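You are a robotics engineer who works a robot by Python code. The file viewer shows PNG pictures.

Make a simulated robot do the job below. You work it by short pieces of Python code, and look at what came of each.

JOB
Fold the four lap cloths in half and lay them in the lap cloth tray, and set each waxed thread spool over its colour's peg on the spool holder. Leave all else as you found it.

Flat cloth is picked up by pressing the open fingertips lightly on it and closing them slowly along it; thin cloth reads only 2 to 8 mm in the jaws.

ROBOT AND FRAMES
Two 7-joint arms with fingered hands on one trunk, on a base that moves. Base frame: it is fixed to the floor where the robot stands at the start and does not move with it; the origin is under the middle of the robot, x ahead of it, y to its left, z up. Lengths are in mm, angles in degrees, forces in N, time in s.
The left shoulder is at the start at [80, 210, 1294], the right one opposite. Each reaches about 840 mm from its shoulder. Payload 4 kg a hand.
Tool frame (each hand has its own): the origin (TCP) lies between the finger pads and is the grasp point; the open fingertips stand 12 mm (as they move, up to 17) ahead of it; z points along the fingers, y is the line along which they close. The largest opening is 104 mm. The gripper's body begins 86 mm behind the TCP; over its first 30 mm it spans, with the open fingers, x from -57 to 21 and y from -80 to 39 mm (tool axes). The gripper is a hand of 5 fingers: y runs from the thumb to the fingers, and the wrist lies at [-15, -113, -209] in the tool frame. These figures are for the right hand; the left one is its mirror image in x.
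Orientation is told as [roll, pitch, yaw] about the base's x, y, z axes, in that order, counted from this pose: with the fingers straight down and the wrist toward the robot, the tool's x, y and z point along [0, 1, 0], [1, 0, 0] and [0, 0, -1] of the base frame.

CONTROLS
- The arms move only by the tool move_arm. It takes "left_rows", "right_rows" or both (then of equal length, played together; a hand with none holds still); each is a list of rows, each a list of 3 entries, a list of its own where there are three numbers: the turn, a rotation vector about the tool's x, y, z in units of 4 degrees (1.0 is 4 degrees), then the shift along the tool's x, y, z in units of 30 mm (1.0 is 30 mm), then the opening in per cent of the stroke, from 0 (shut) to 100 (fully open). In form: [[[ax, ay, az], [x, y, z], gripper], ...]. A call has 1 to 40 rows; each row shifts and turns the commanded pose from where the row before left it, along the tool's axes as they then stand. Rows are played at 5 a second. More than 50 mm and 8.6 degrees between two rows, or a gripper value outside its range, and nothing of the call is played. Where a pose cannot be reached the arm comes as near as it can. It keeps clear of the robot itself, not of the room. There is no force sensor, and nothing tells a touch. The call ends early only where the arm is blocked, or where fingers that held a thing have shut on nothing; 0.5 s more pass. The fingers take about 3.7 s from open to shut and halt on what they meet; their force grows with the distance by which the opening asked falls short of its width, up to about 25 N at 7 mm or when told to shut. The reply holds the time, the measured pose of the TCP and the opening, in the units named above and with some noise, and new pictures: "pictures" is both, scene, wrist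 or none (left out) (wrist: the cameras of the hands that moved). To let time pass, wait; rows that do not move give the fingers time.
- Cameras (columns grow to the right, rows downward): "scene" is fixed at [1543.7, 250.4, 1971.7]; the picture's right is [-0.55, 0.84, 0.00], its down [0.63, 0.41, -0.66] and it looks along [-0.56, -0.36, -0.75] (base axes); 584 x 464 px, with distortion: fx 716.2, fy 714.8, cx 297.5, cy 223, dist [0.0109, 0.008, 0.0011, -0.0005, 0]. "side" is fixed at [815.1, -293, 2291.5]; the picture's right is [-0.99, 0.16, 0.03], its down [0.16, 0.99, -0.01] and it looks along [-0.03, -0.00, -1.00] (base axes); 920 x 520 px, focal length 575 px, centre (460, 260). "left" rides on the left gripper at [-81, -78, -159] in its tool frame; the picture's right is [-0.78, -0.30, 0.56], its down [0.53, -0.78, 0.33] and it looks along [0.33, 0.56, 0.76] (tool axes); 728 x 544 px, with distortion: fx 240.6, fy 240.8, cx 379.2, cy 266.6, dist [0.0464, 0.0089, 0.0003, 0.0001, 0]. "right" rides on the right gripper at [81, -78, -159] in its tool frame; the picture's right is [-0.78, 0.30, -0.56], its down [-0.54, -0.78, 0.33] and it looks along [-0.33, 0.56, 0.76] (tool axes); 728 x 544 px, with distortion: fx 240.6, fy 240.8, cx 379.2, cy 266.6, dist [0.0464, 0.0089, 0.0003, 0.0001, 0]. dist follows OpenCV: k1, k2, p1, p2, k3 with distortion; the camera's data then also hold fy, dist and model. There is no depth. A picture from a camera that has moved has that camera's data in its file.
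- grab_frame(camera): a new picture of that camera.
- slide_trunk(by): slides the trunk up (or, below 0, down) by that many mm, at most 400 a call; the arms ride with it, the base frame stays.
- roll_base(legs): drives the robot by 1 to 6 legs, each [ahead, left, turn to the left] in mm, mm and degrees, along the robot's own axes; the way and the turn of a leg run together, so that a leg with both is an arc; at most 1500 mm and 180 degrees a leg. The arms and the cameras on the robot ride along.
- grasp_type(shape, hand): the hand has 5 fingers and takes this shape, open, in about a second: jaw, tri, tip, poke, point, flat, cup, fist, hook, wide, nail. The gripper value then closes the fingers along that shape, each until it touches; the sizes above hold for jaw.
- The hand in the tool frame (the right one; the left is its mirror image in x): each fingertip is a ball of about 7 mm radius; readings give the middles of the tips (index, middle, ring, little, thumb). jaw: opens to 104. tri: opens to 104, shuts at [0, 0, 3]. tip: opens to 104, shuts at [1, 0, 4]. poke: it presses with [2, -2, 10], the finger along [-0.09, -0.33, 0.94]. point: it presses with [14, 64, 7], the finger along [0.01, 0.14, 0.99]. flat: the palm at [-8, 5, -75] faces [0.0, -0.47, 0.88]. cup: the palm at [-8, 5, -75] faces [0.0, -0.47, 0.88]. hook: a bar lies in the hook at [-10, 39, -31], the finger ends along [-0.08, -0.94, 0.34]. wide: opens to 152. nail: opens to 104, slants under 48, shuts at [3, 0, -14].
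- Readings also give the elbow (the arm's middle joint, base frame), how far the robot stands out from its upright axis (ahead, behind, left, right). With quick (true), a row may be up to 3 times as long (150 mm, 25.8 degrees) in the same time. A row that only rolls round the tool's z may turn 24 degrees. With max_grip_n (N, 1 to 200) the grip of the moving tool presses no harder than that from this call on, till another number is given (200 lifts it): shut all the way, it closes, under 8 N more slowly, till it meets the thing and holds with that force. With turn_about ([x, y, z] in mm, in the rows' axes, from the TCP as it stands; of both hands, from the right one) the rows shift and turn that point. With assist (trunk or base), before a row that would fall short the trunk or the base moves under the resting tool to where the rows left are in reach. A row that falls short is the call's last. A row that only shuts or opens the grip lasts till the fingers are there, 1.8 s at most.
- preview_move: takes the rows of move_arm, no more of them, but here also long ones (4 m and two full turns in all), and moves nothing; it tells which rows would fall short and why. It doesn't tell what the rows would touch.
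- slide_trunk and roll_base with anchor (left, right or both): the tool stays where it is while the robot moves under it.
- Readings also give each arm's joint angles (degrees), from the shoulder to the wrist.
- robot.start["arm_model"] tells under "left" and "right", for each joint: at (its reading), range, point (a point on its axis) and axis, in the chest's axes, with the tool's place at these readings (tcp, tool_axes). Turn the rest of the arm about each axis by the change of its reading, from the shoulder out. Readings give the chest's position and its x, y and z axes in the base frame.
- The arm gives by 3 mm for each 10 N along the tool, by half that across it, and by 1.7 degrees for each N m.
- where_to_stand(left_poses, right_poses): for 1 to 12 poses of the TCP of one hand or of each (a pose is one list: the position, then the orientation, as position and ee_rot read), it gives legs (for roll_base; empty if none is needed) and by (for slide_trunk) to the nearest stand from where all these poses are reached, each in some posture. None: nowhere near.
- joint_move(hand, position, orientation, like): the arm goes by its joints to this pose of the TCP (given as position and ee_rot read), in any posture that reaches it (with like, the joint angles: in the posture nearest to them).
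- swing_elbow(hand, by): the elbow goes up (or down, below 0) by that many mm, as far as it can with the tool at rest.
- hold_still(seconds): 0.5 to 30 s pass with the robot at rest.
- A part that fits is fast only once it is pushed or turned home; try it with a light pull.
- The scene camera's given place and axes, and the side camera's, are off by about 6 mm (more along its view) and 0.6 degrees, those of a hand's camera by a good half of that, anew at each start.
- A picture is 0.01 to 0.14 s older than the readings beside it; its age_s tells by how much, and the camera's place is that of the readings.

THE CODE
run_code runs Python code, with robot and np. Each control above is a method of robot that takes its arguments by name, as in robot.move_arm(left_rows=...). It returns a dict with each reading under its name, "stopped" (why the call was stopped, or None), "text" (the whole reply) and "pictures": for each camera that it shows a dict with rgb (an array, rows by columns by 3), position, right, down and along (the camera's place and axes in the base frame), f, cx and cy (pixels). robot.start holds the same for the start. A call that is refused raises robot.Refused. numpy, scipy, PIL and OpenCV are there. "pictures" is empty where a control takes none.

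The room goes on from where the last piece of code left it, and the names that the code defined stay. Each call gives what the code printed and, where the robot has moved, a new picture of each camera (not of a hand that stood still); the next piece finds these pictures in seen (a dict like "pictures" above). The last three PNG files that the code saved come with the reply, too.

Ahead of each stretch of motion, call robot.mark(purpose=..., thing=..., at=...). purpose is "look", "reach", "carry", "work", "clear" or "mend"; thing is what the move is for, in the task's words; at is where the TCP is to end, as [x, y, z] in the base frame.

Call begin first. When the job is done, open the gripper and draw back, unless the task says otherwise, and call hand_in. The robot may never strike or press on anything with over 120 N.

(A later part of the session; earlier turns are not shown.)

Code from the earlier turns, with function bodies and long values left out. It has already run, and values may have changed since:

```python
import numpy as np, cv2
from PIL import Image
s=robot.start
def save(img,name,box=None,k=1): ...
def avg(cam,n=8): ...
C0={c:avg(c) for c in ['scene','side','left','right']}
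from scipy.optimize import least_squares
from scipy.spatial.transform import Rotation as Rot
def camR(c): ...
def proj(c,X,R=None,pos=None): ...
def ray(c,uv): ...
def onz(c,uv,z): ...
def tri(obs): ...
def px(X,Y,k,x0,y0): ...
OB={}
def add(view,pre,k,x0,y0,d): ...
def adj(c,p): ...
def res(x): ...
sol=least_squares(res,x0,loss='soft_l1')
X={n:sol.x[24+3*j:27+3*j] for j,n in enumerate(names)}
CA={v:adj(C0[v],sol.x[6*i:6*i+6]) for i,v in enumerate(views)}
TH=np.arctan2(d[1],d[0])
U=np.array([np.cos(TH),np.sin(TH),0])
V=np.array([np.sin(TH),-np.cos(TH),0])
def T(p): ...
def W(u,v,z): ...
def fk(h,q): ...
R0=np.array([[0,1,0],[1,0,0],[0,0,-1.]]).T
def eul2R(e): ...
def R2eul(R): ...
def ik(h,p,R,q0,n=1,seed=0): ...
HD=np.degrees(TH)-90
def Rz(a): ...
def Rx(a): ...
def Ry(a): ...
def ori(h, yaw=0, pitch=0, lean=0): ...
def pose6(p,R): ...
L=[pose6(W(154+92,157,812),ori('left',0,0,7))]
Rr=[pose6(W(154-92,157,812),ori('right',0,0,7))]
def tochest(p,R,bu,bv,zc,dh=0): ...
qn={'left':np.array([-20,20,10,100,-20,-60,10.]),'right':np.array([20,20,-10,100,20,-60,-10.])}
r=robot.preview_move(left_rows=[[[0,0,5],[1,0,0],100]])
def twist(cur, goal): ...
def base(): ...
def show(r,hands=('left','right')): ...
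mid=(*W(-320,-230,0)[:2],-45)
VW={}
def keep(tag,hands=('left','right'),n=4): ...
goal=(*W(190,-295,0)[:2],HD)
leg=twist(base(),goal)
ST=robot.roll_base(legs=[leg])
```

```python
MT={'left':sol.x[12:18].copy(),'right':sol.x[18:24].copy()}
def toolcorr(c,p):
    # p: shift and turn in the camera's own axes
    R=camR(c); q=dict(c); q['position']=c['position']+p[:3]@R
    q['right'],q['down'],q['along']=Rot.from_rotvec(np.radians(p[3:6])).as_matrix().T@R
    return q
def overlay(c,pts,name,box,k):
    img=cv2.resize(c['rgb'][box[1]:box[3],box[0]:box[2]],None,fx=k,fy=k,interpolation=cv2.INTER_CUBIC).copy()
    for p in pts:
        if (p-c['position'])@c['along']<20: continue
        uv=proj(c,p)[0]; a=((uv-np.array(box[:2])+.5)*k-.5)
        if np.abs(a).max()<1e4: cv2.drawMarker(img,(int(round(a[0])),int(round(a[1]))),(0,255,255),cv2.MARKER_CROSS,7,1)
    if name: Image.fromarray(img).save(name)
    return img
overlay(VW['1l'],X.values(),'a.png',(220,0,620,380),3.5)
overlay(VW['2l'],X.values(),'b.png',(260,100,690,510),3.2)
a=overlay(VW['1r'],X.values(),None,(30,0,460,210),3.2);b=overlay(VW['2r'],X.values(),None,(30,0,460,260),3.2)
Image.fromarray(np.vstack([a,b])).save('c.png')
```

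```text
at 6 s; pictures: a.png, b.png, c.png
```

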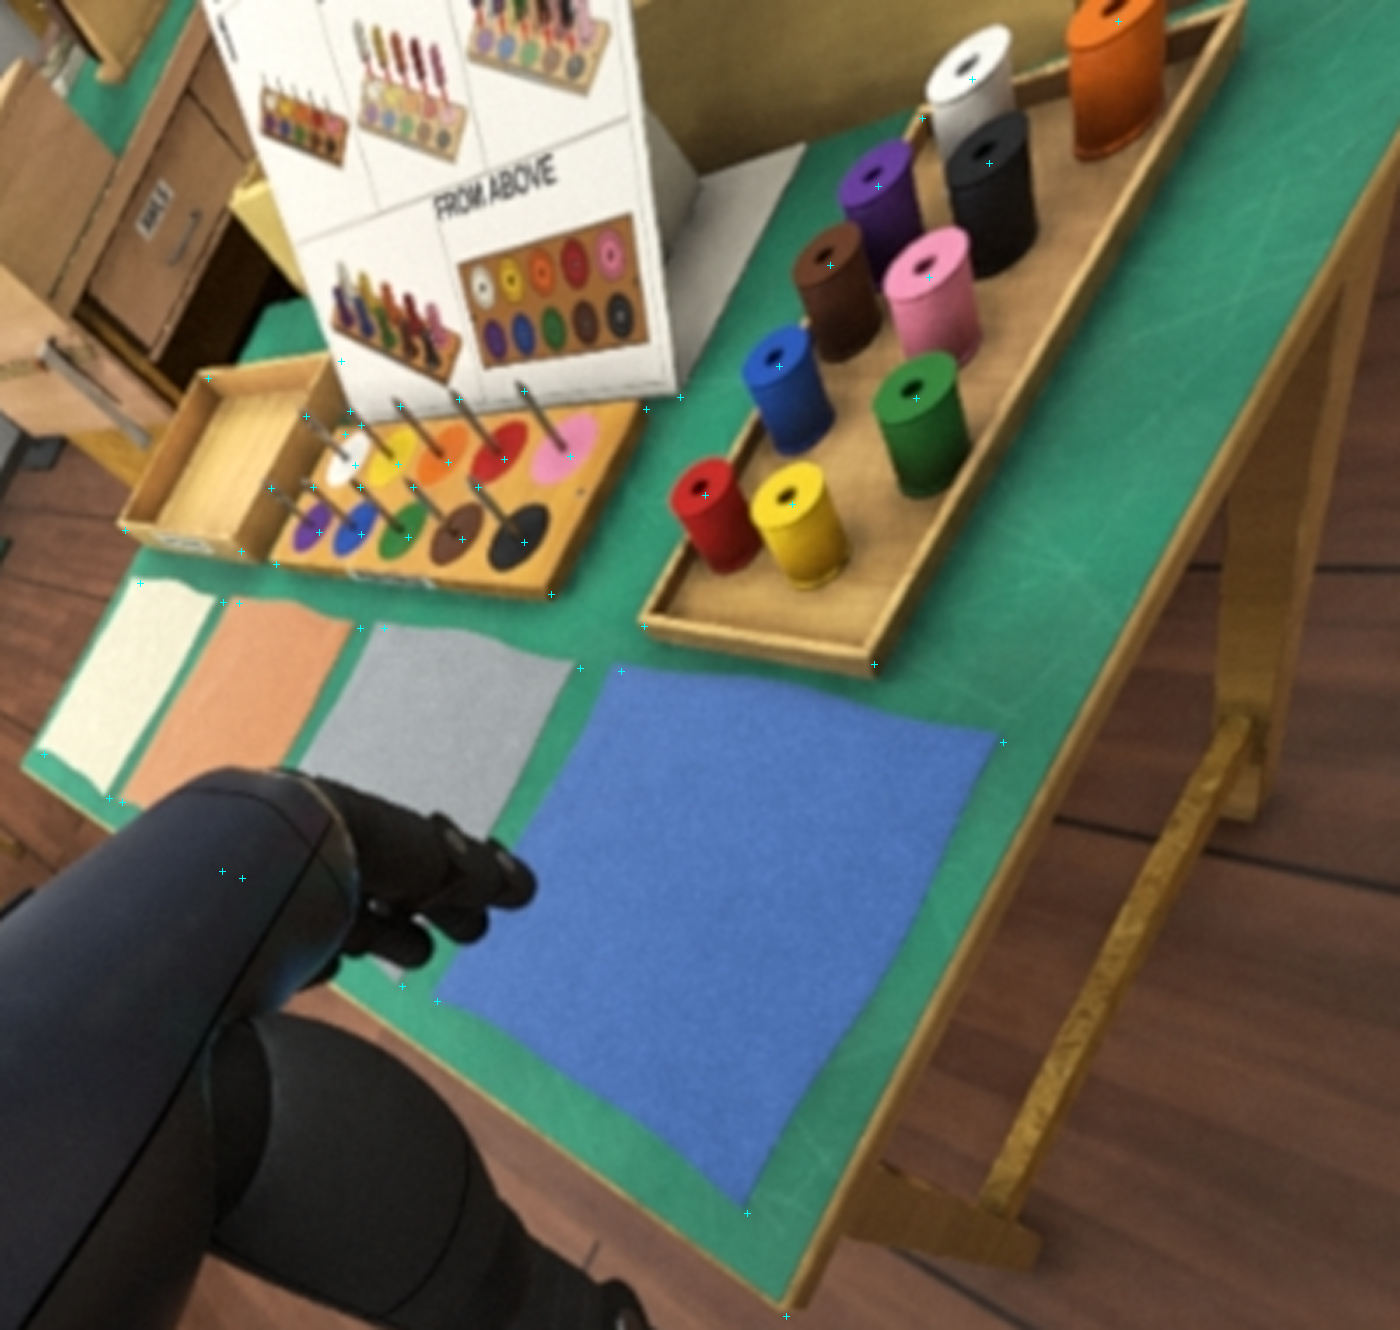

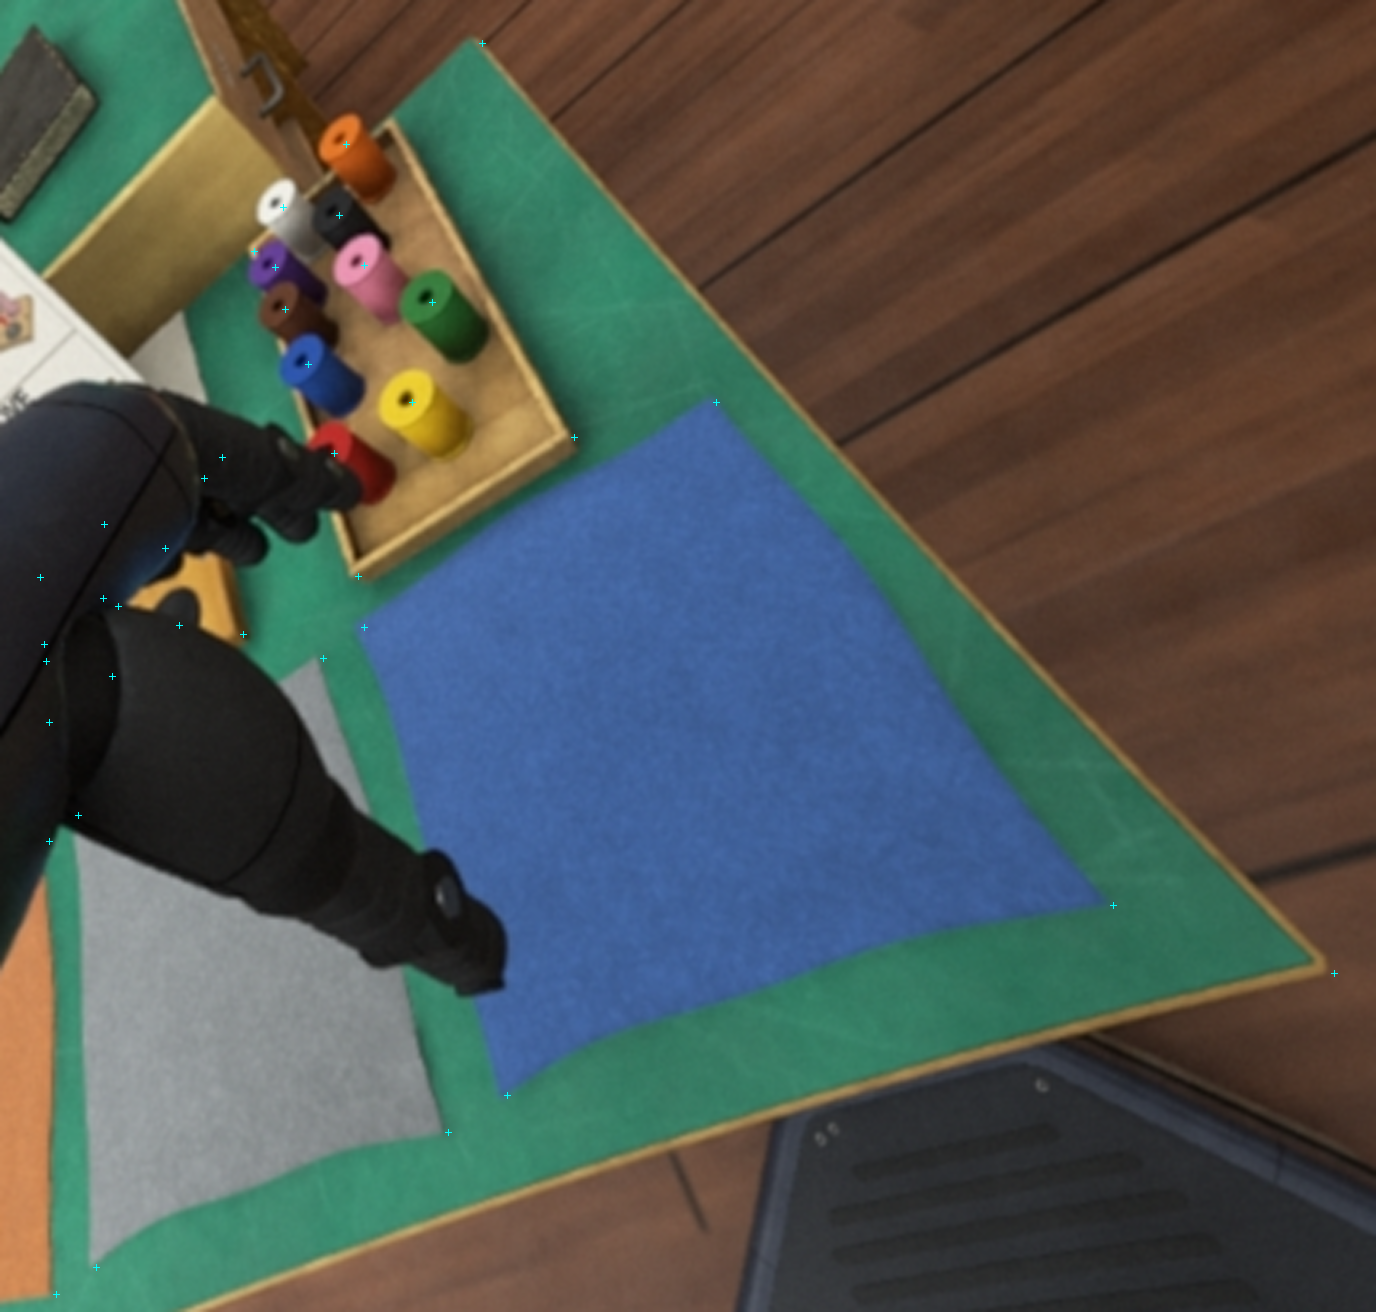

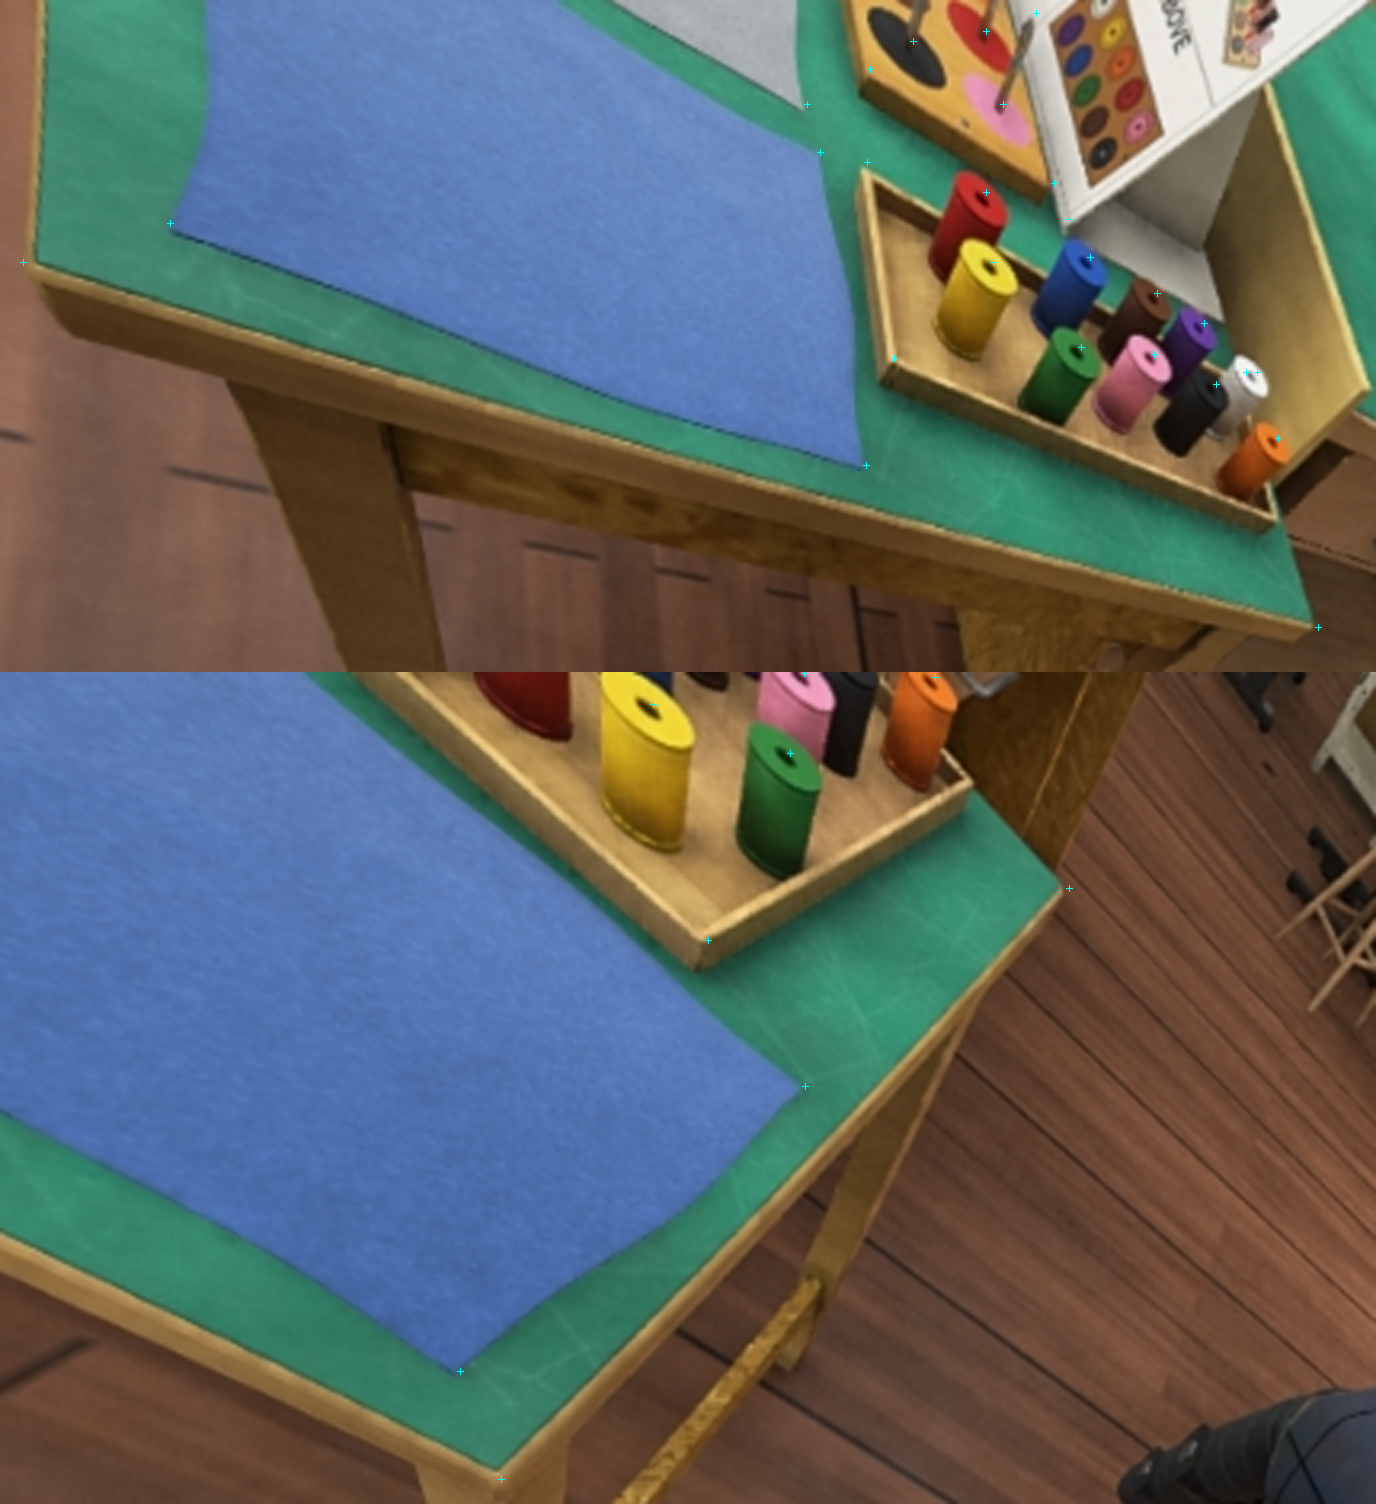

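```python
OB={({'left':'0l','right':'0r'}.get(v,v),n):uv for (v,n),uv in OB.items()}
add('1l','s_',3.5,220,0,dict(red=(699,487),yellow=(786,496),green=(909,389),blue=(772,356),pink=(925,264),brown=(824,256),purple=(873,175),black=(984,151),white=(966,68),orange=(1114,7)))
add('1l','c_',3.5,220,0,dict(bBR=(998,733),bBL=(615,663),bFR=(743,1208),bFL=(433,996),gBR=(575,661),gBL=(379,622),oBR=(353,622),oBL=(219,597),wFL=(36,749),wFR=(104,796),wBL=(133,578),tFL=(20,767)))
add('1l','d_',3.5,220,0,dict(black=(519,537),brown=(456,534),green=(402,531),blue=(355,528),purple=(313,526),pink=(565,449),red=(499,452),orange=(442,455),white=(348,459)))
add('1l','p_',3.5,220,0,dict(pink=(520,384),red=(453,393),orange=(396,401),black=(473,481)))
add('1l','x_',3.5,220,0,dict(ctFL=(117,523),ctBL=(202,371),stFL=(639,617),stBR=(1246,2)))
add('2l','s_',3.2,260,100,dict(yellow=(406,399),green=(426,297),blue=(302,360),pink=(357,261),brown=(279,305),purple=(268,262),black=(333,211),white=(276,203),orange=(340,139)))
add('2l','c_',3.2,260,100,dict(bBR=(711,398),bBL=(357,626),bFR=(1109,904),bFL=(502,1097),gBR=(317,656),gFR=(444,1134),gFL=(91,1268),oFR=(51,1296)))
add('1r','s_',3.2,30,0,dict(red=(982,199),yellow=(989,266),green=(1077,352),blue=(1086,262),pink=(1149,358),brown=(1153,298),purple=(1200,328),white=(1250,376),orange=(1272,442)))
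add('1r','c_',3.2,30,0,dict(bFR=(169,230),bBR=(864,467),bBL=(818,157),gBR=(804,111)))
add('1r','d_',3.2,30,0,dict(black=(908,48),pink=(1000,110),red=(982,38)))
add('1r','p_',3.2,30,0,dict(pink=(1030,21)))
add('2r','s_',3.2,30,0,dict(yellow=(648,709-672),green=(786,758-672)))
add('2r','c_',3.2,30,0,dict(bBR=(803,1087-672),bFR=(456,1373-672)))
for k in [k for k in OB if k[1] in('c_tFR','c_tBR')]: del OB[k]
def hole(c,uv,rad):
    g=c['f32'].sum(2) if 'f32' in c else c['rgb'].astype(float).sum(2)
    uv=np.array(uv,float)
    for it in range(4):
        x0,y0=int(round(uv[0])),int(round(uv[1])); n=int(np.ceil(rad))+1
        yy,xx=np.mgrid[y0-n:y0+n+1,x0-n:x0+n+1]
        if xx.min()<0 or yy.min()<0 or xx.max()>=g.shape[1] or yy.max()>=g.shape[0]: return None
        a=g[yy,xx]; m=np.hypot(xx-uv[0],yy-uv[1])<=rad
        hi=np.percentile(a[m],75); lo=a[m].min(); w=np.clip((hi-a)/(hi-lo+1e-6)-.3,0,None)*m
        uv=np.array([(w*xx).sum(),(w*yy).sum()])/w.sum()
    return uv
ALL=lambda: {**VW,'scene':C0['scene'],'side':C0['side']}
for (v,n),uv in list(OB.items()):
    if n[0]=='s':
        c=ALL()[v]; dist=(X[n]-c['position'])@c['along']; rad=max(2.6,c['f']/dist*9)
        h=hole(c,uv,rad)
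        if h is not None and np.linalg.norm(h-uv)<.6: OB[(v,n)]=h
        else: print('kept',v,n,None if h is None else (h-uv).round(1))
from scipy.sparse import lil_matrix
def BA(verbose=True):
    global X,CA,MT
    A=ALL(); vs=sorted({v for v,n in OB}); nm=sorted({n for v,n in OB if sum((w,n) in OB for w in vs)>=2})
    Xi=np.array([X[n] if n in X else tri([(A[v],OB[(v,n)]) for v in vs if (v,n) in OB]) for n in nm])
    idx={v:[j for j,n in enumerate(nm) if (v,n) in OB] for v in vs}
    uvs={v:np.array([OB[(v,nm[j])] for j in idx[v]]) for v in vs}
    ws={v:np.array([{'s':1/.2,'d':1/.3,'p':1/.5,'c':1/.5,'x':1/1.,'h':1/.2}[nm[j][0]] for j in idx[v]]) for v in vs}
    nv=len(vs)
    def cams(x):
        out={}
        for i,v in enumerate(vs):
            c=A[v]; p=x[12+6*i:18+6*i]
            if 'hand' in c: c=toolcorr(c,x[0:6] if c['hand']=='left' else x[6:12])
            out[v]=toolcorr(c,p)
        return out
    def f(x):
        Xs=x[12+6*nv:].reshape(-1,3); cs=cams(x); r=[x[:12]/np.array([2.5,2.5,2.5,.35,.35,.35]*2)]
        for i,v in enumerate(vs):
            if len(idx[v]): r.append(((proj(cs[v],Xs[idx[v]])-uvs[v])*ws[v][:,None]).ravel())
            r.append(x[12+6*i:18+6*i]/(np.array([.5,.5,.5,.08,.08,.08]) if 'hand' in A[v] else np.array([5,5,9,.6,.6,.6])))
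        return np.concatenate(r)
    so=least_squares(f,np.r_[np.zeros(12+6*nv),Xi.ravel()],loss='soft_l1',f_scale=1.5,x_scale='jac')
    MT={'left':so.x[:6],'right':so.x[6:12]}; CA=cams(so.x)
    X.update({n:so.x[12+6*nv+3*j:15+6*nv+3*j] for j,n in enumerate(nm)})
    cov=np.linalg.inv(so.jac.T@so.jac); sd=np.sqrt(np.diag(cov))
    if verbose:
        print('rms',np.sqrt(np.mean(so.fun**2)),MT,sd[:12])
        for i,v in enumerate(vs): print(v,so.x[12+6*i:18+6*i], np.sqrt(np.mean((proj(CA[v],np.array([X[nm[j]] for j in idx[v]]))-uvs[v])**2)).round(2))
    return {n:sd[12+6*nv+3*j:15+6*nv+3*j] for j,n in enumerate(nm)}
SD=BA()
for n in SD: print(n,T(X[n]).round(1),SD[n].round(1))
```

```text
kept 0r s_orange [1.4 3.6]
kept 1l s_green [ 0.7 -0.2]
kept 1l s_white [ 0.1 -0.6]
kept 1l s_orange None
kept 2l s_brown [-0.6  0. ]
kept 2l s_black [-0.6 -0.1]
rms 0.5956544314417106 {'left': array([ 1.82, -0.18,  2.45, -0.24,  0.08,  0.12]), 'right': array([ 1.51, -1.38, -2.23,  0.11,  0.23,  0.01])} [1.39 1.17 1.67 0.13 0.1  0.14 1.62 1.76 1.81 0.12 0.12 0.14]
0l [-0.02 -0.17 -0.19 -0.04 -0.04 -0.03] 0.24
0r [ 0.14 -0.19  0.08  0.01  0.03 -0.01] 0.31
1l [-0.03  0.41 -0.36  0.02  0.    0.01] 0.49
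1r [ 0.01 -0.01 -0.1   0.02  0.    0.  ] 0.17
2l [ 0.12 -0.21  0.98  0.    0.04  0.03] 0.21
2r [-0.09  0.14 -0.07 -0.03 -0.02  0.01] 0.25
scene [-3.35  0.63  1.39 -0.86 -0.5   0.3 ] 0.24
side [ 0.32  2.58  1.1  -0.35 -0.07 -0.13] 0.2
c_bBL [274.4 285.7 801.8] [1.2 1.  2.7]
c_bBR [ 27.7 281.7 802.8] [0.7 0.7 2.7]
c_bFL [282.7  35.  801.8] [1.4 1.3 2.8]
c_bFR [ 34.5  29.9 802.4] [0.9 1.  2.7]
c_gBL [557.7 286.1 802.2] [2.2 1.7 2.9]
c_gBR [309.5 282.  803.2] [1.3 1.1 2.7]
c_gFL [564.6  34.3 803.3] [2.3 1.9 2.8]
c_gFR [317.4  30.3 803.5] [1.5 1.4 2.8]
c_oBL [841.6 285.7 800.7] [3.5 2.6 3.2]
c_oBR [592.7 281.7 802.5] [2.3 1.8 2.9]
c_oFL [847.8  34.6 804.4] [3.7 2.8 3.6]
c_oFR [599.4  30.3 802.8] [2.7 2.  3.1]
c_tFL [1153.2    2.9  801. ] [5.2 3.6 4. ]
c_wBL [1124.   286.7  801.3] [4.8 3.4 3.6]
c_wBR [875.  281.7 801.9] [3.7 2.7 3.2]
c_wFL [1131.8   33.   800.2] [5.  3.5 3.7]
c_wFR [881.2  30.6 803.8] [3.8 2.8 3.4]
d_black [410.5 363.6 819.5] [1.6 1.4 2.7]
d_blue [638.5 363.5 819. ] [2.4 2.  2.8]
d_brown [486.6 363.4 819.4] [1.8 1.6 2.7]
d_green [562.3 363.3 819.3] [2.1 1.8 2.8]
d_orange [562.5 437.3 818.9] [2.2 1.9 2.8]
d_pink [410.3 437.6 819.2] [1.6 1.5 2.7]
d_purple [714.4 363.4 819. ] [2.7 2.2 2.9]
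d_red [486.6 437.5 819.1] [1.9 1.7 2.7]
d_white [714.2 437.5 818.7] [2.7 2.3 2.9]
d_yellow [638.5 437.7 818.5] [2.4 2.1 3.1]
p_black [410.2 364.2 874.5] [1.7 1.4 2.7]
p_blue [637.7 364.  875.6] [2.5 2.1 3.3]
p_brown [485.8 363.4 876.2] [2.  1.8 3.3]
p_green [561.7 363.8 875.7] [2.2 2.  3.3]
p_orange [561.6 437.6 875.5] [2.2 2.  2.9]
p_pink [410.5 437.5 876.8] [1.7 1.5 2.6]
p_purple [713.5 363.8 875.3] [2.7 2.3 3.3]
p_red [485.6 437.9 876.6] [2.  1.7 2.7]
p_white [713.6 437.2 877.4] [2.8 2.5 3.5]
p_yellow [637.9 437.6 877.3] [2.5 2.3 3.5]
s_black [152.4 555.6 858. ] [1.1 1.4 2.6]
s_blue [218.5 451.7 858.2] [1.1 1.1 2.6]
s_brown [220.  514.5 858.1] [1.2 1.3 2.6]
s_green [123.6 421.7 858.2] [0.8 0.9 2.5]
s_orange [122.5 616.1 858.2] [1.3 1.6 2.6]
s_pink [152.5 493.5 858.2] [1.  1.2 2.6]
s_purple [215.2 561.6 858.3] [1.3 1.5 2.6]
s_red [223.6 370.1 858.4] [1.  0.9 2.5]
s_white [189.7 614.1 857.8] [1.3 1.6 2.6]
s_yellow [163.1 363.8 858.3] [0.8 0.8 2.5]
x_ctBL [1129.9  552.5  839.2] [5.5 4.2 4.3]
x_ctBR [808.5 546.  836.3] [3.4 3.7 5.2]
x_ctFL [1134.3  333.9  840.5] [5.5 3.8 4.2]
x_ctFR [812.3 324.5 834.8] [3.4 2.9 3.7]
x_hBL [764.8 475.1 818.4] [3.2 3.4 5.3]
x_hBR [359.2 475.6 816.6] [2.8 2.2 3.8]
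x_hFL [764.  324.2 818.8] [3.2 3.1 5.2]
x_hFR [358.4 326.2 815.9] [2.  1.8 3.4]
x_shBL [758.2 490.9 811.8] [3.2 3.5 5.4]
x_shBR [343.1 491.4 807.9] [2.1 1.9 3.3]
x_shTL [ 759.8  642.6 1065.5] [3.7 3.3 3.3]
x_shTR [ 340.5  642.3 1064.9] [2.3 2.2 2.6]
x_stBL [243.2 653.7 822.6] [3.  3.2 5.7]
x_stBR [ 83.9 649.6 818.4] [1.8 3.3 3.7]
x_stFL [255.6 308.2 821.1] [1.7 1.3 3. ]
x_stFR [ 97.4 302.5 820.2] [1.6 1.2 3.2]
at 6 s; pictures: none, as the robot has not moved
```

```python
from scipy.interpolate import CubicSpline, PchipInterpolator
from scipy.spatial.transform import Slerp, RotationSpline
CMD={}; GR={'left':100,'right':100}; FT=[]
def meas(h): return np.array(ST[h+'_position'],float),eul2R(ST[h+'_ee_rot'])
def sync(hs=('left','right')):
    for h in hs: CMD[h]=meas(h)
sync()
def ang(A,B): return np.degrees(np.linalg.norm(Rot.from_matrix(A.T@B).as_rotvec()))
def plan(wp,speed=170,rspeed=28,n=None,ease=(1,1),start=None):
    # wp: {hand:[(p,R),...]} same count; returns {hand:[(p,R) per row]}
    start=start or CMD; hs=list(wp); pts={h:[start[h]]+list(wp[h]) for h in hs}; m=len(pts[hs[0]])
    dt=[max(max(np.linalg.norm(pts[h][i+1][0]-pts[h][i][0])/speed,ang(pts[h][i][1],pts[h][i+1][1])/rspeed) for h in hs)+1e-4 for i in range(m-1)]
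    k=np.r_[0,np.cumsum(dt)]; Tt=k[-1]
    if n is None: n=max(2,int(np.ceil(Tt*5+1.0*sum(ease))))
    w=np.ones(n)
    if n>=4:
        if ease[0]: w[0]*=.33; w[1]*=.72
        if ease[1]: w[-1]*=.25; w[-2]*=.62
    ss=np.cumsum(w)/w.sum()*Tt; ss[-1]=Tt; out={}
    for h in hs:
        Pp=np.array([a[0] for a in pts[h]]); 
        if m>2:
            TT=T(Pp); f=PchipInterpolator(k,TT); P_=np.array([W(*a) for a in f(ss)])
        else: P_=Pp[0]+(Pp[1]-Pp[0])*(ss/Tt)[:,None]
        Rs=Slerp(k,Rot.from_matrix([a[1] for a in pts[h]]))(np.clip(ss,0,Tt)).as_matrix()
        out[h]=list(zip(P_,Rs))
    return out
def torows(h,seq,g,start=None):
    p,R=start or CMD[h]; rows=[]
    g=np.broadcast_to(GR[h] if g is None else g,(len(seq),))
    for (p2,R2),gg in zip(seq,g):
        rv=np.degrees(Rot.from_matrix(R.T@R2).as_rotvec())/4; sh=R.T@(p2-p)/30
        rows.append([[float(a) for a in rv],[float(a) for a in sh],float(gg)]); p,R=p2,R2
    return rows
def play(seq,g=None,preview=False,quiet=False,**kw):
    global ST
    g=g if isinstance(g,dict) else {h:g for h in seq}
    args={h+'_rows':torows(h,seq[h],g.get(h)) for h in seq}
    pv=robot.preview_move(**args)
    ok='every row is in reach' in pv['text']
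    if preview or not ok:
        print('PREVIEW',len(next(iter(seq.values()))),'rows:',pv['text'][:900] if not ok else 'ok'); 
        if not preview: raise RuntimeError('not in reach')
        return ok
    ST=robot.move_arm(**args,**kw)
    for h in seq:
        CMD[h]=seq[h][-1]; GR[h]=args[h+'_rows'][-1][2]
        FT.append((h,ST[h+'_shape'],ST[h+'_opening'],ST[h+'_fingertips']))
    if not quiet or ST['stopped']:
        show(ST,tuple(seq))
        for h in seq:
            p,R=meas(h); print('  err',h,(T(p)-T(CMD[h][0])).round(1),round(ang(R,CMD[h][1]),2),'tips',ST[h+'_fingertips'])
    if ST['stopped']: print('STOPPED',ST['text'][:400]); raise RuntimeError('stopped')
    return True
def mark(pu,th,p): robot.mark(purpose=pu,thing=th,at=[float(a) for a in p])
HS=92
G={'left':W(152+HS,160.5,845),'right':W(152-HS,157,845)}
RC={h:ori(h,0,0,7) for h in G}
seq=plan({'left':[(W(225,152,930),ori('left',0,0,5)),(G['left'],RC['left'])],'right':[(W(-5,115,925),ori('right',0,0,5)),(G['right'],RC['right'])]})
mark('reach','blue lap cloth',W(152+HS,160.5,815))
play(seq,60)
keep('3')
```

```text
t 10.2 stopped None base [804.1, 385.7, -100.3] [ 210. -297.] chest z 1293.4
left [245.9 160.7 846. ] rpy [-6.9 -0.2  0.3] open 63.1 q [-65.   4.  40.  95. -14. -61.  30.] elbow [ 409. -224.  993.]
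right [ 61.7 157.  846. ] rpy [6.7 0.  0.1] open 62.8 q [  6.  -3. -12. 100.   2. -60.   7.] elbow [  -3. -252.  995.]
  err left [1.9 0.2 1. ] 0.35 tips [[-6.7, 38.5, 4.7], [10.8, 38.4, 4.6], [27.2, 39.8, -0.3], [43.6, 41.3, -12.6], [-0.5, -39.0, 2.7]]
  err right [ 1.7 -0.   1. ] 0.31 tips [[6.4, 38.5, 4.3], [-11.3, 38.4, 4.2], [-26.9, 38.7, -0.8], [-43.5, 40.6, -12.0], [0.2, -39.0, 2.4]]
at 10 s; pictures: scene, right, left, side
```

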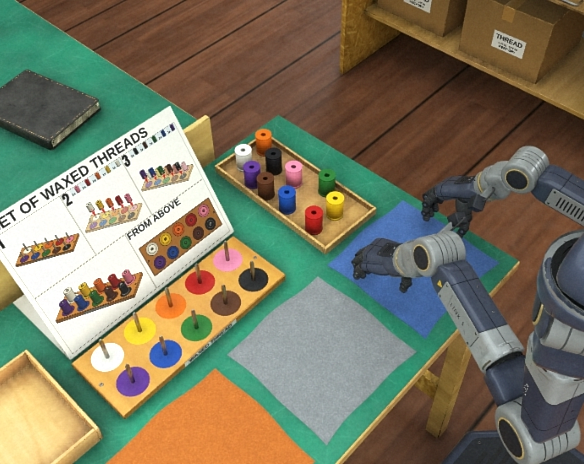

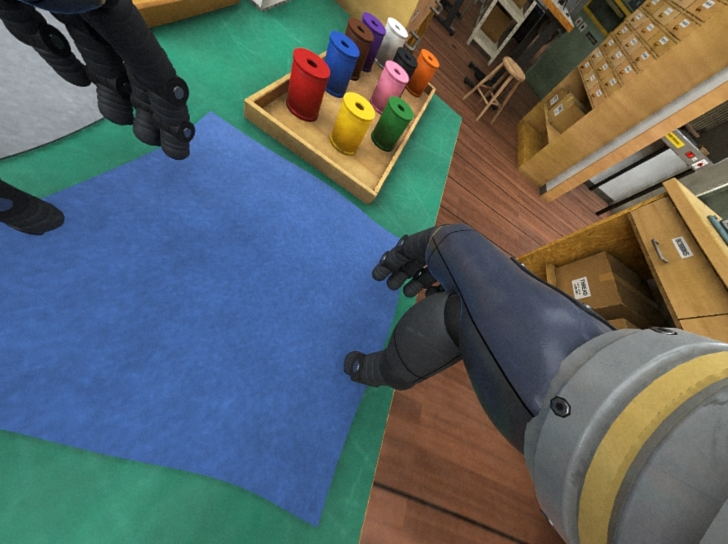

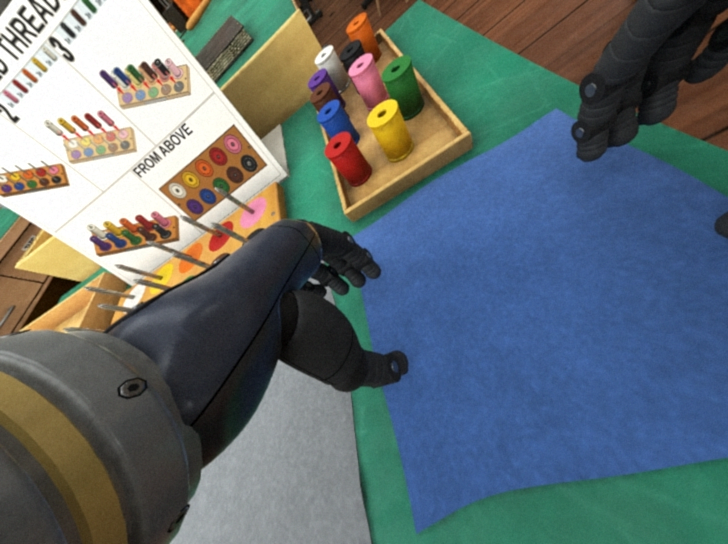

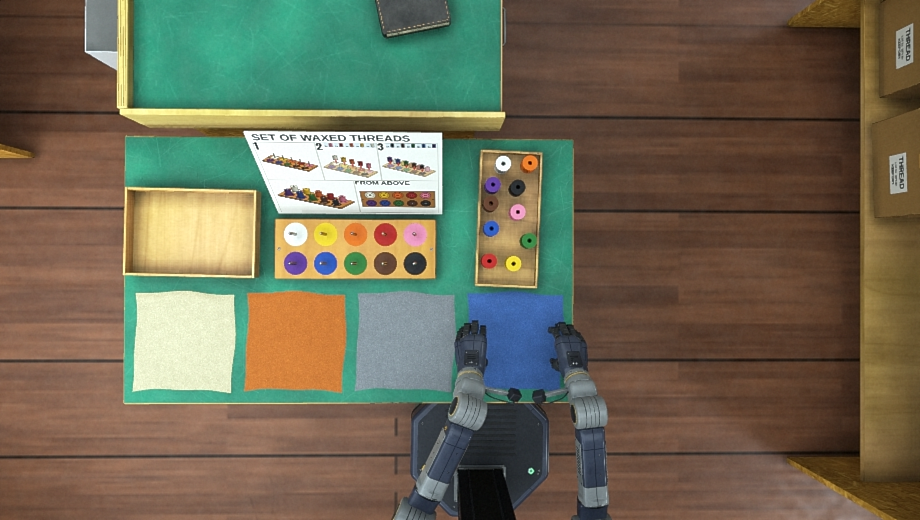

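```python
def cc(c): return toolcorr(c,MT[c['hand']]) if 'hand' in c else c
def tipsW(h):
    p,R=meas(h); return np.array(ST[h+'_fingertips'])@R.T+p
def balls(img,c,pts,box,k,rad=7,col=(255,255,0)):
    for p in pts:
        d=p-c['position']; 
        if d@c['along']<20: continue
        e1=np.cross(d,[.3,.2,1]); e1/=np.linalg.norm(e1); e2=np.cross(d,e1); e2/=np.linalg.norm(e2)
        a=np.linspace(0,2*np.pi,25); uv=proj(c,p+rad*(np.outer(np.cos(a),e1)+np.outer(np.sin(a),e2)))
        cv2.polylines(img,[np.round(((uv-np.array(box[:2])+.5)*k-.5)*8).astype(np.int32)],True,col,1,cv2.LINE_AA,3)
    return img
tp=np.vstack([tipsW('left'),tipsW('right')])
for v,nm,box in(('3l','a.png',(280,0,728,544)),('3r','b.png',(0,0,460,544))):
    c=cc(VW[v]); img=overlay(c,X.values(),None,box,2.8); Image.fromarray(balls(img,c,tp,box,2.8)).save(nm)
```

```text
at 10 s; pictures: a.png, b.png
```

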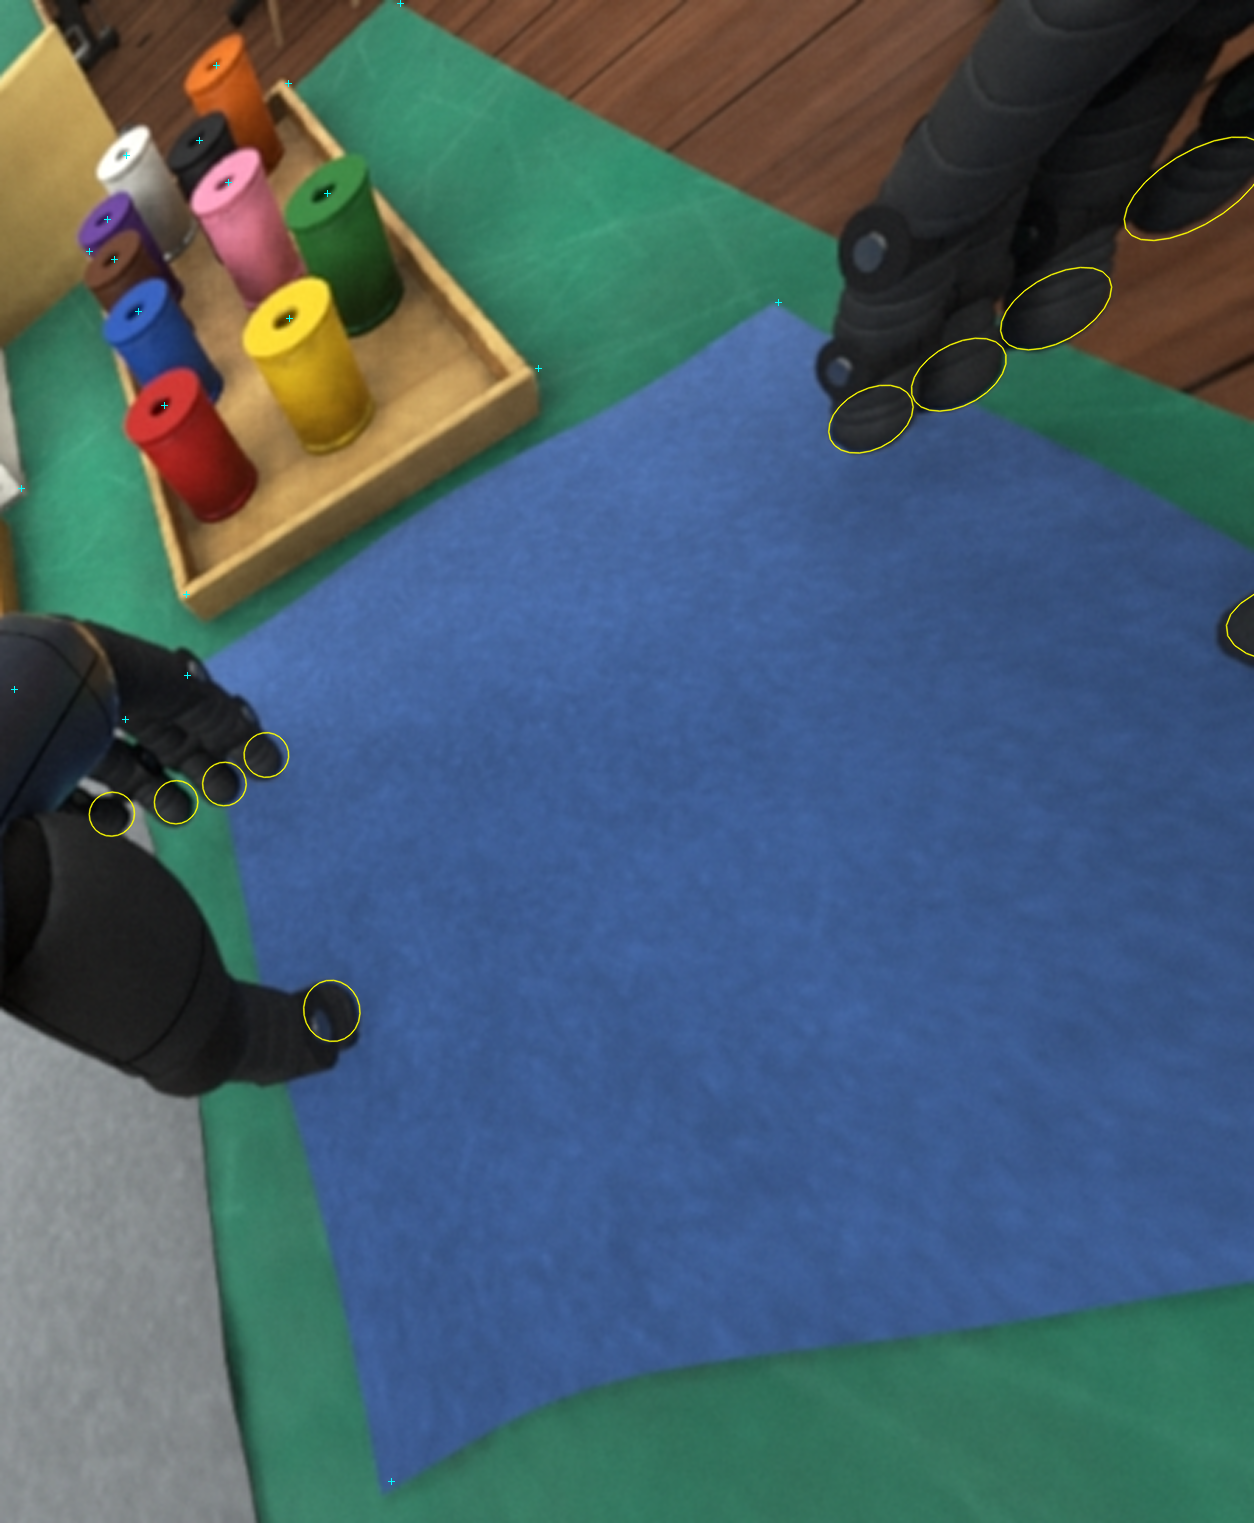

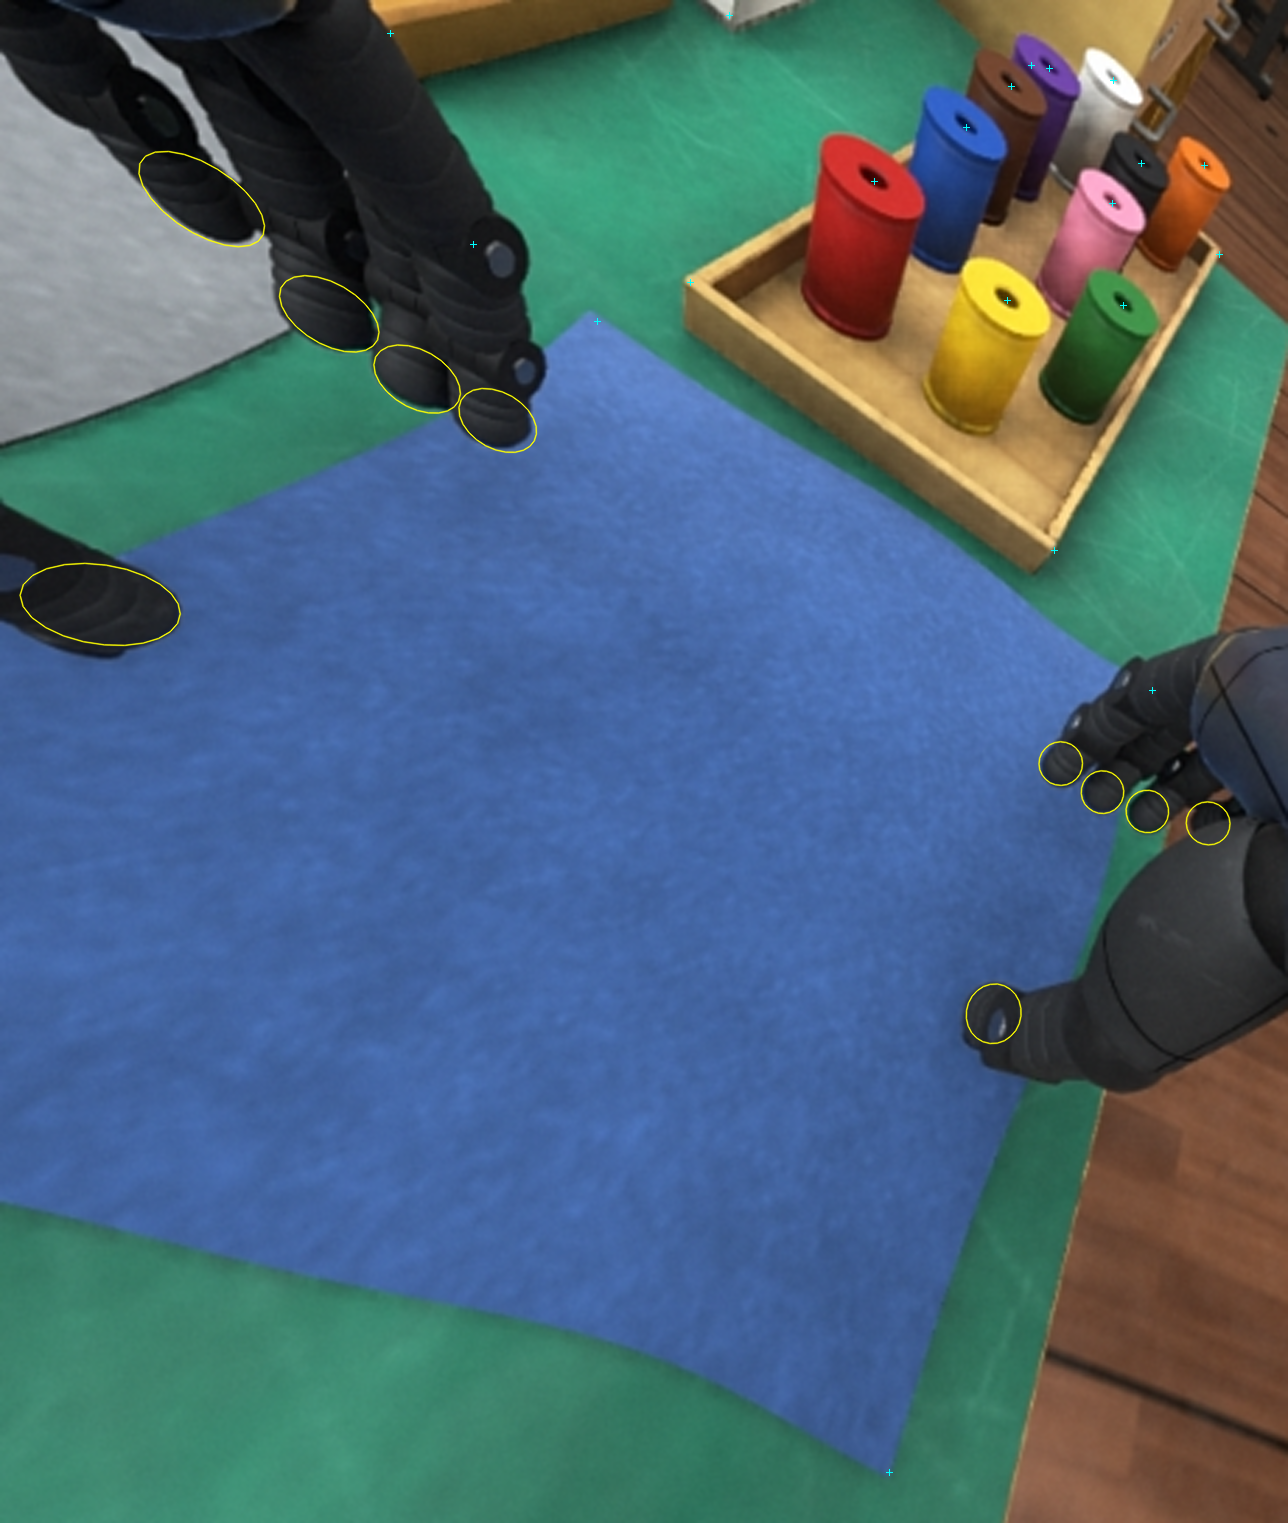

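```python
add('3l','s_',2.8,280,0,dict(red=(162,406),yellow=(287,316),green=(325,192),blue=(136,312),pink=(226,181),brown=(111,259),purple=(105,219),black=(196,140),white=(123,155),orange=(214,65)))
add('3l','c_',2.8,280,0,dict(bBR=(775,304),bFL=(384,1495)))
add('3r','s_',2.8,0,0,dict(red=(872,178),yellow=(1006,299),green=(1122,305),blue=(965,126),pink=(1112,203),brown=(1010,85),purple=(1048,68),black=(1141,163),white=(1113,80),orange=(1205,165)))
add('3r','c_',2.8,0,0,dict(bBL=(590,310),bFR=(889,1474)))
def refine(vs):
    for (v,n),uv in list(OB.items()):
        if n[0]=='s' and v in vs:
            c=ALL()[v]; dist=(X[n]-c['position'])@c['along']; rad=max(2.6,c['f']/dist*9)
            h=hole(c,uv,rad)
            if h is not None and np.linalg.norm(h-uv)<.8: OB[(v,n)]=h
            else: print('kept',v,n,None if h is None else (h-uv).round(1))
refine(['3l','3r'])
KN=[('3l',tp[0],px(264,755,2.8,280,0)),('3l',tp[4],px(331,1012,2.8,280,0)),('3l',tp[5],px(872,417,2.8,280,0)),('3l',tp[6],px(959,373,2.8,280,0)),
    ('3r',tp[5],px(1063,762,2.8,0,0)),('3r',tp[9],px(992,1014,2.8,0,0)),('3r',tp[0],px(496,417,2.8,0,0)),('3r',tp[1],px(416,377,2.8,0,0))]
import inspect
def BA(verbose=True):
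    global X,CA,MT
    A=ALL(); vs=sorted({v for v,n in OB}); nm=sorted({n for v,n in OB if sum((w,n) in OB for w in vs)>=2})
    Xi=np.array([X[n] if n in X else tri([(A[v],OB[(v,n)]) for v in vs if (v,n) in OB]) for n in nm])
    idx={v:[j for j,n in enumerate(nm) if (v,n) in OB] for v in vs}
    uvs={v:np.array([OB[(v,nm[j])] for j in idx[v]]) for v in vs}
    ws={v:np.array([{'s':1/.2,'d':1/.3,'p':1/.5,'c':1/.8,'x':1/1.2,'h':1/.2}[nm[j][0]] for j in idx[v]]) for v in vs}
    nv=len(vs)
    def cams(x):
        out={}
        for i,v in enumerate(vs):
            c=A[v]; p=x[12+6*i:18+6*i]
            if 'hand' in c: c=toolcorr(c,x[0:6] if c['hand']=='left' else x[6:12])
            out[v]=toolcorr(c,p)
        return out
    def f(x):
        Xs=x[12+6*nv:].reshape(-1,3); cs=cams(x); r=[x[:12]/np.array([2.5,2.5,2.5,.35,.35,.35]*2)]
        for i,v in enumerate(vs):
            if len(idx[v]): r.append(((proj(cs[v],Xs[idx[v]])-uvs[v])*ws[v][:,None]).ravel())
            r.append(x[12+6*i:18+6*i]/(np.array([.5,.5,.5,.08,.08,.08]) if 'hand' in A[v] else np.array([5,5,9,.6,.6,.6])))
        for v,p,uv in KN: r.append((proj(cs[v],p)[0]-uv)/1.2)
        return np.concatenate(r)
    so=least_squares(f,np.r_[MT['left'],MT['right'],np.zeros(6*nv),Xi.ravel()],loss='soft_l1',f_scale=1.5,x_scale='jac')
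    MT={'left':so.x[:6],'right':so.x[6:12]}; CA=cams(so.x)
    X.update({n:so.x[12+6*nv+3*j:15+6*nv+3*j] for j,n in enumerate(nm)})
    cov=np.linalg.inv(so.jac.T@so.jac); sd=np.sqrt(np.diag(cov))
    if verbose:
        print('rms',np.sqrt(np.mean(so.fun**2)),MT,sd[:12])
        for i,v in enumerate(vs): print(v,so.x[12+6*i:18+6*i], np.sqrt(np.mean((proj(CA[v],np.array([X[nm[j]] for j in idx[v]]))-uvs[v])**2)).round(2))
    return {n:sd[12+6*nv+3*j:15+6*nv+3*j] for j,n in enumerate(nm)}
SD=BA()
for n in SD:
    if n[0] in 'csd': print(n,T(X[n]).round(1),SD[n].round(1))
print(T(tp))
```

```text
kept 3l s_red [-0.9  0.3]
kept 3l s_yellow [-0.9  1.1]
kept 3l s_green [-0.9  0.4]
kept 3l s_blue [-0.9 -0.1]
kept 3l s_pink [-0.9  0.8]
kept 3l s_brown [2.7 2.7]
kept 3l s_purple [4.4 3.8]
kept 3l s_black [3.7 3.7]
kept 3l s_white [4.  3.5]
kept 3l s_orange [3.6 3.3]
kept 3r s_green [ 0.1 -1.1]
kept 3r s_blue [-0.1 -0.9]
kept 3r s_pink [-1.8  0.7]
kept 3r s_brown [-2.5  1.6]
kept 3r s_purple [-3.   3.1]
kept 3r s_black [-1.9  2.5]
kept 3r s_white [-3.4  3.1]
kept 3r s_orange [-2.9  2.4]
rms 0.5389366549448493 {'left': array([ 2.11, -0.25,  2.93, -0.23,  0.03,  0.13]), 'right': array([ 1.47, -1.07, -1.3 ,  0.21,  0.23, -0.  ])} [0.6  0.55 0.66 0.08 0.08 0.09 0.71 0.63 0.68 0.08 0.09 0.09]
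0l [-0.01 -0.29 -0.32 -0.01 -0.03 -0.07] 0.28
0r [ 0.14 -0.28  0.1  -0.01  0.06  0.02] 0.33
1l [-0.03  0.32 -0.51  0.03 -0.03 -0.01] 0.49
1r [ 0.02 -0.08 -0.11  0.01 -0.01  0.02] 0.22
2l [-0.01 -0.04  0.44 -0.04  0.02  0.03] 0.3
2r [-0.13  0.04 -0.05 -0.03 -0.04  0.  ] 0.38
3l [0.12 0.01 0.52 0.01 0.03 0.05] 0.19
3r [ 0.03  0.28  0.01  0.04  0.01 -0.05] 0.35
scene [-3.36  0.17  1.26 -0.89 -0.51  0.29] 0.26
side [ 0.02  1.29  0.6  -0.4  -0.08 -0.14] 0.21
c_bBL [276.1 285.8 802.5] [0.8 0.9 1.2]
c_bBR [ 28.5 281.8 802.1] [0.5 0.6 0.8]
c_bFL [284.   34.5 802.9] [1.  0.6 1.6]
c_bFR [ 34.5  30.3 802.7] [0.6 0.5 1. ]
c_gBL [558.3 285.9 802.7] [1.4 1.3 1.5]
c_gBR [310.1 281.9 803.4] [1.1 0.9 1.2]
c_gFL [565.2  34.1 803.8] [1.4 1.2 1.6]
c_gFR [317.9  30.1 803.7] [1.2 0.9 1.7]
c_oBL [842.2 285.3 801.9] [2.8 1.9 2.2]
c_oBR [593.4 281.5 803.1] [1.5 1.4 1.6]
c_oFL [848.5  34.3 805.2] [3.1 2.2 3.3]
c_oFR [600.   29.9 803.3] [2.5 1.4 2.5]
c_tFL [1153.5    2.6  802.4] [4.2 2.6 4.1]
c_wBL [1124.2  286.4  802.7] [3.5 2.4 2.8]
c_wBR [875.5 281.5 802.8] [2.9 1.9 2.3]
c_wFL [1132.3   32.6  801.4] [3.8 2.4 3.1]
c_wFR [881.7  30.4 804.6] [3.1 2.1 2.8]
d_black [411.1 363.5 819.8] [0.7 0.8 0.8]
d_blue [639.2 363.4 819.5] [1.1 1.1 1.1]
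d_brown [487.3 363.2 819.7] [0.9 0.9 0.9]
d_green [563.  363.1 819.8] [1. 1. 1.]
d_orange [563.1 437.2 819.3] [1.  1.1 1. ]
d_pink [410.9 437.5 819.4] [0.8 0.8 0.8]
d_purple [715.  363.2 819.5] [1.2 1.3 1.1]
d_red [487.2 437.4 819.4] [0.9 0.9 0.9]
d_white [714.8 437.2 819.3] [1.2 1.3 1.3]
d_yellow [639.2 437.4 818.9] [1.1 1.3 1.7]
s_black [153.  555.6 858. ] [0.6 0.7 0.6]
s_blue [219.3 451.7 858. ] [0.5 0.6 0.6]
s_brown [220.7 514.5 858.1] [0.6 0.7 0.6]
s_green [124.2 421.7 858.1] [0.4 0.5 0.6]
s_orange [123.2 616.  858.2] [0.7 0.8 0.7]
s_pink [152.9 493.4 858.3] [0.5 0.6 0.6]
s_purple [215.8 561.5 858.1] [0.6 0.7 0.7]
s_red [224.4 370.1 858.3] [0.4 0.5 0.6]
s_white [190.4 614.1 857.8] [0.7 0.8 0.7]
s_yellow [163.5 363.8 858.6] [0.3 0.5 0.5]
[[238.82 199.21 842.27]
 [256.2  199.04 840.27]
 [273.08 200.35 843.17]
 [290.85 201.73 853.41]
 [244.86 121.68 843.24]
 [ 68.65 195.48 842.48]
 [ 51.06 195.4  840.51]
 [ 34.98 195.71 843.66]
 [ 17.19 197.63 852.84]
 [ 62.19 117.98 843.64]]
at 10 s; pictures: none, as the robot has not moved
```

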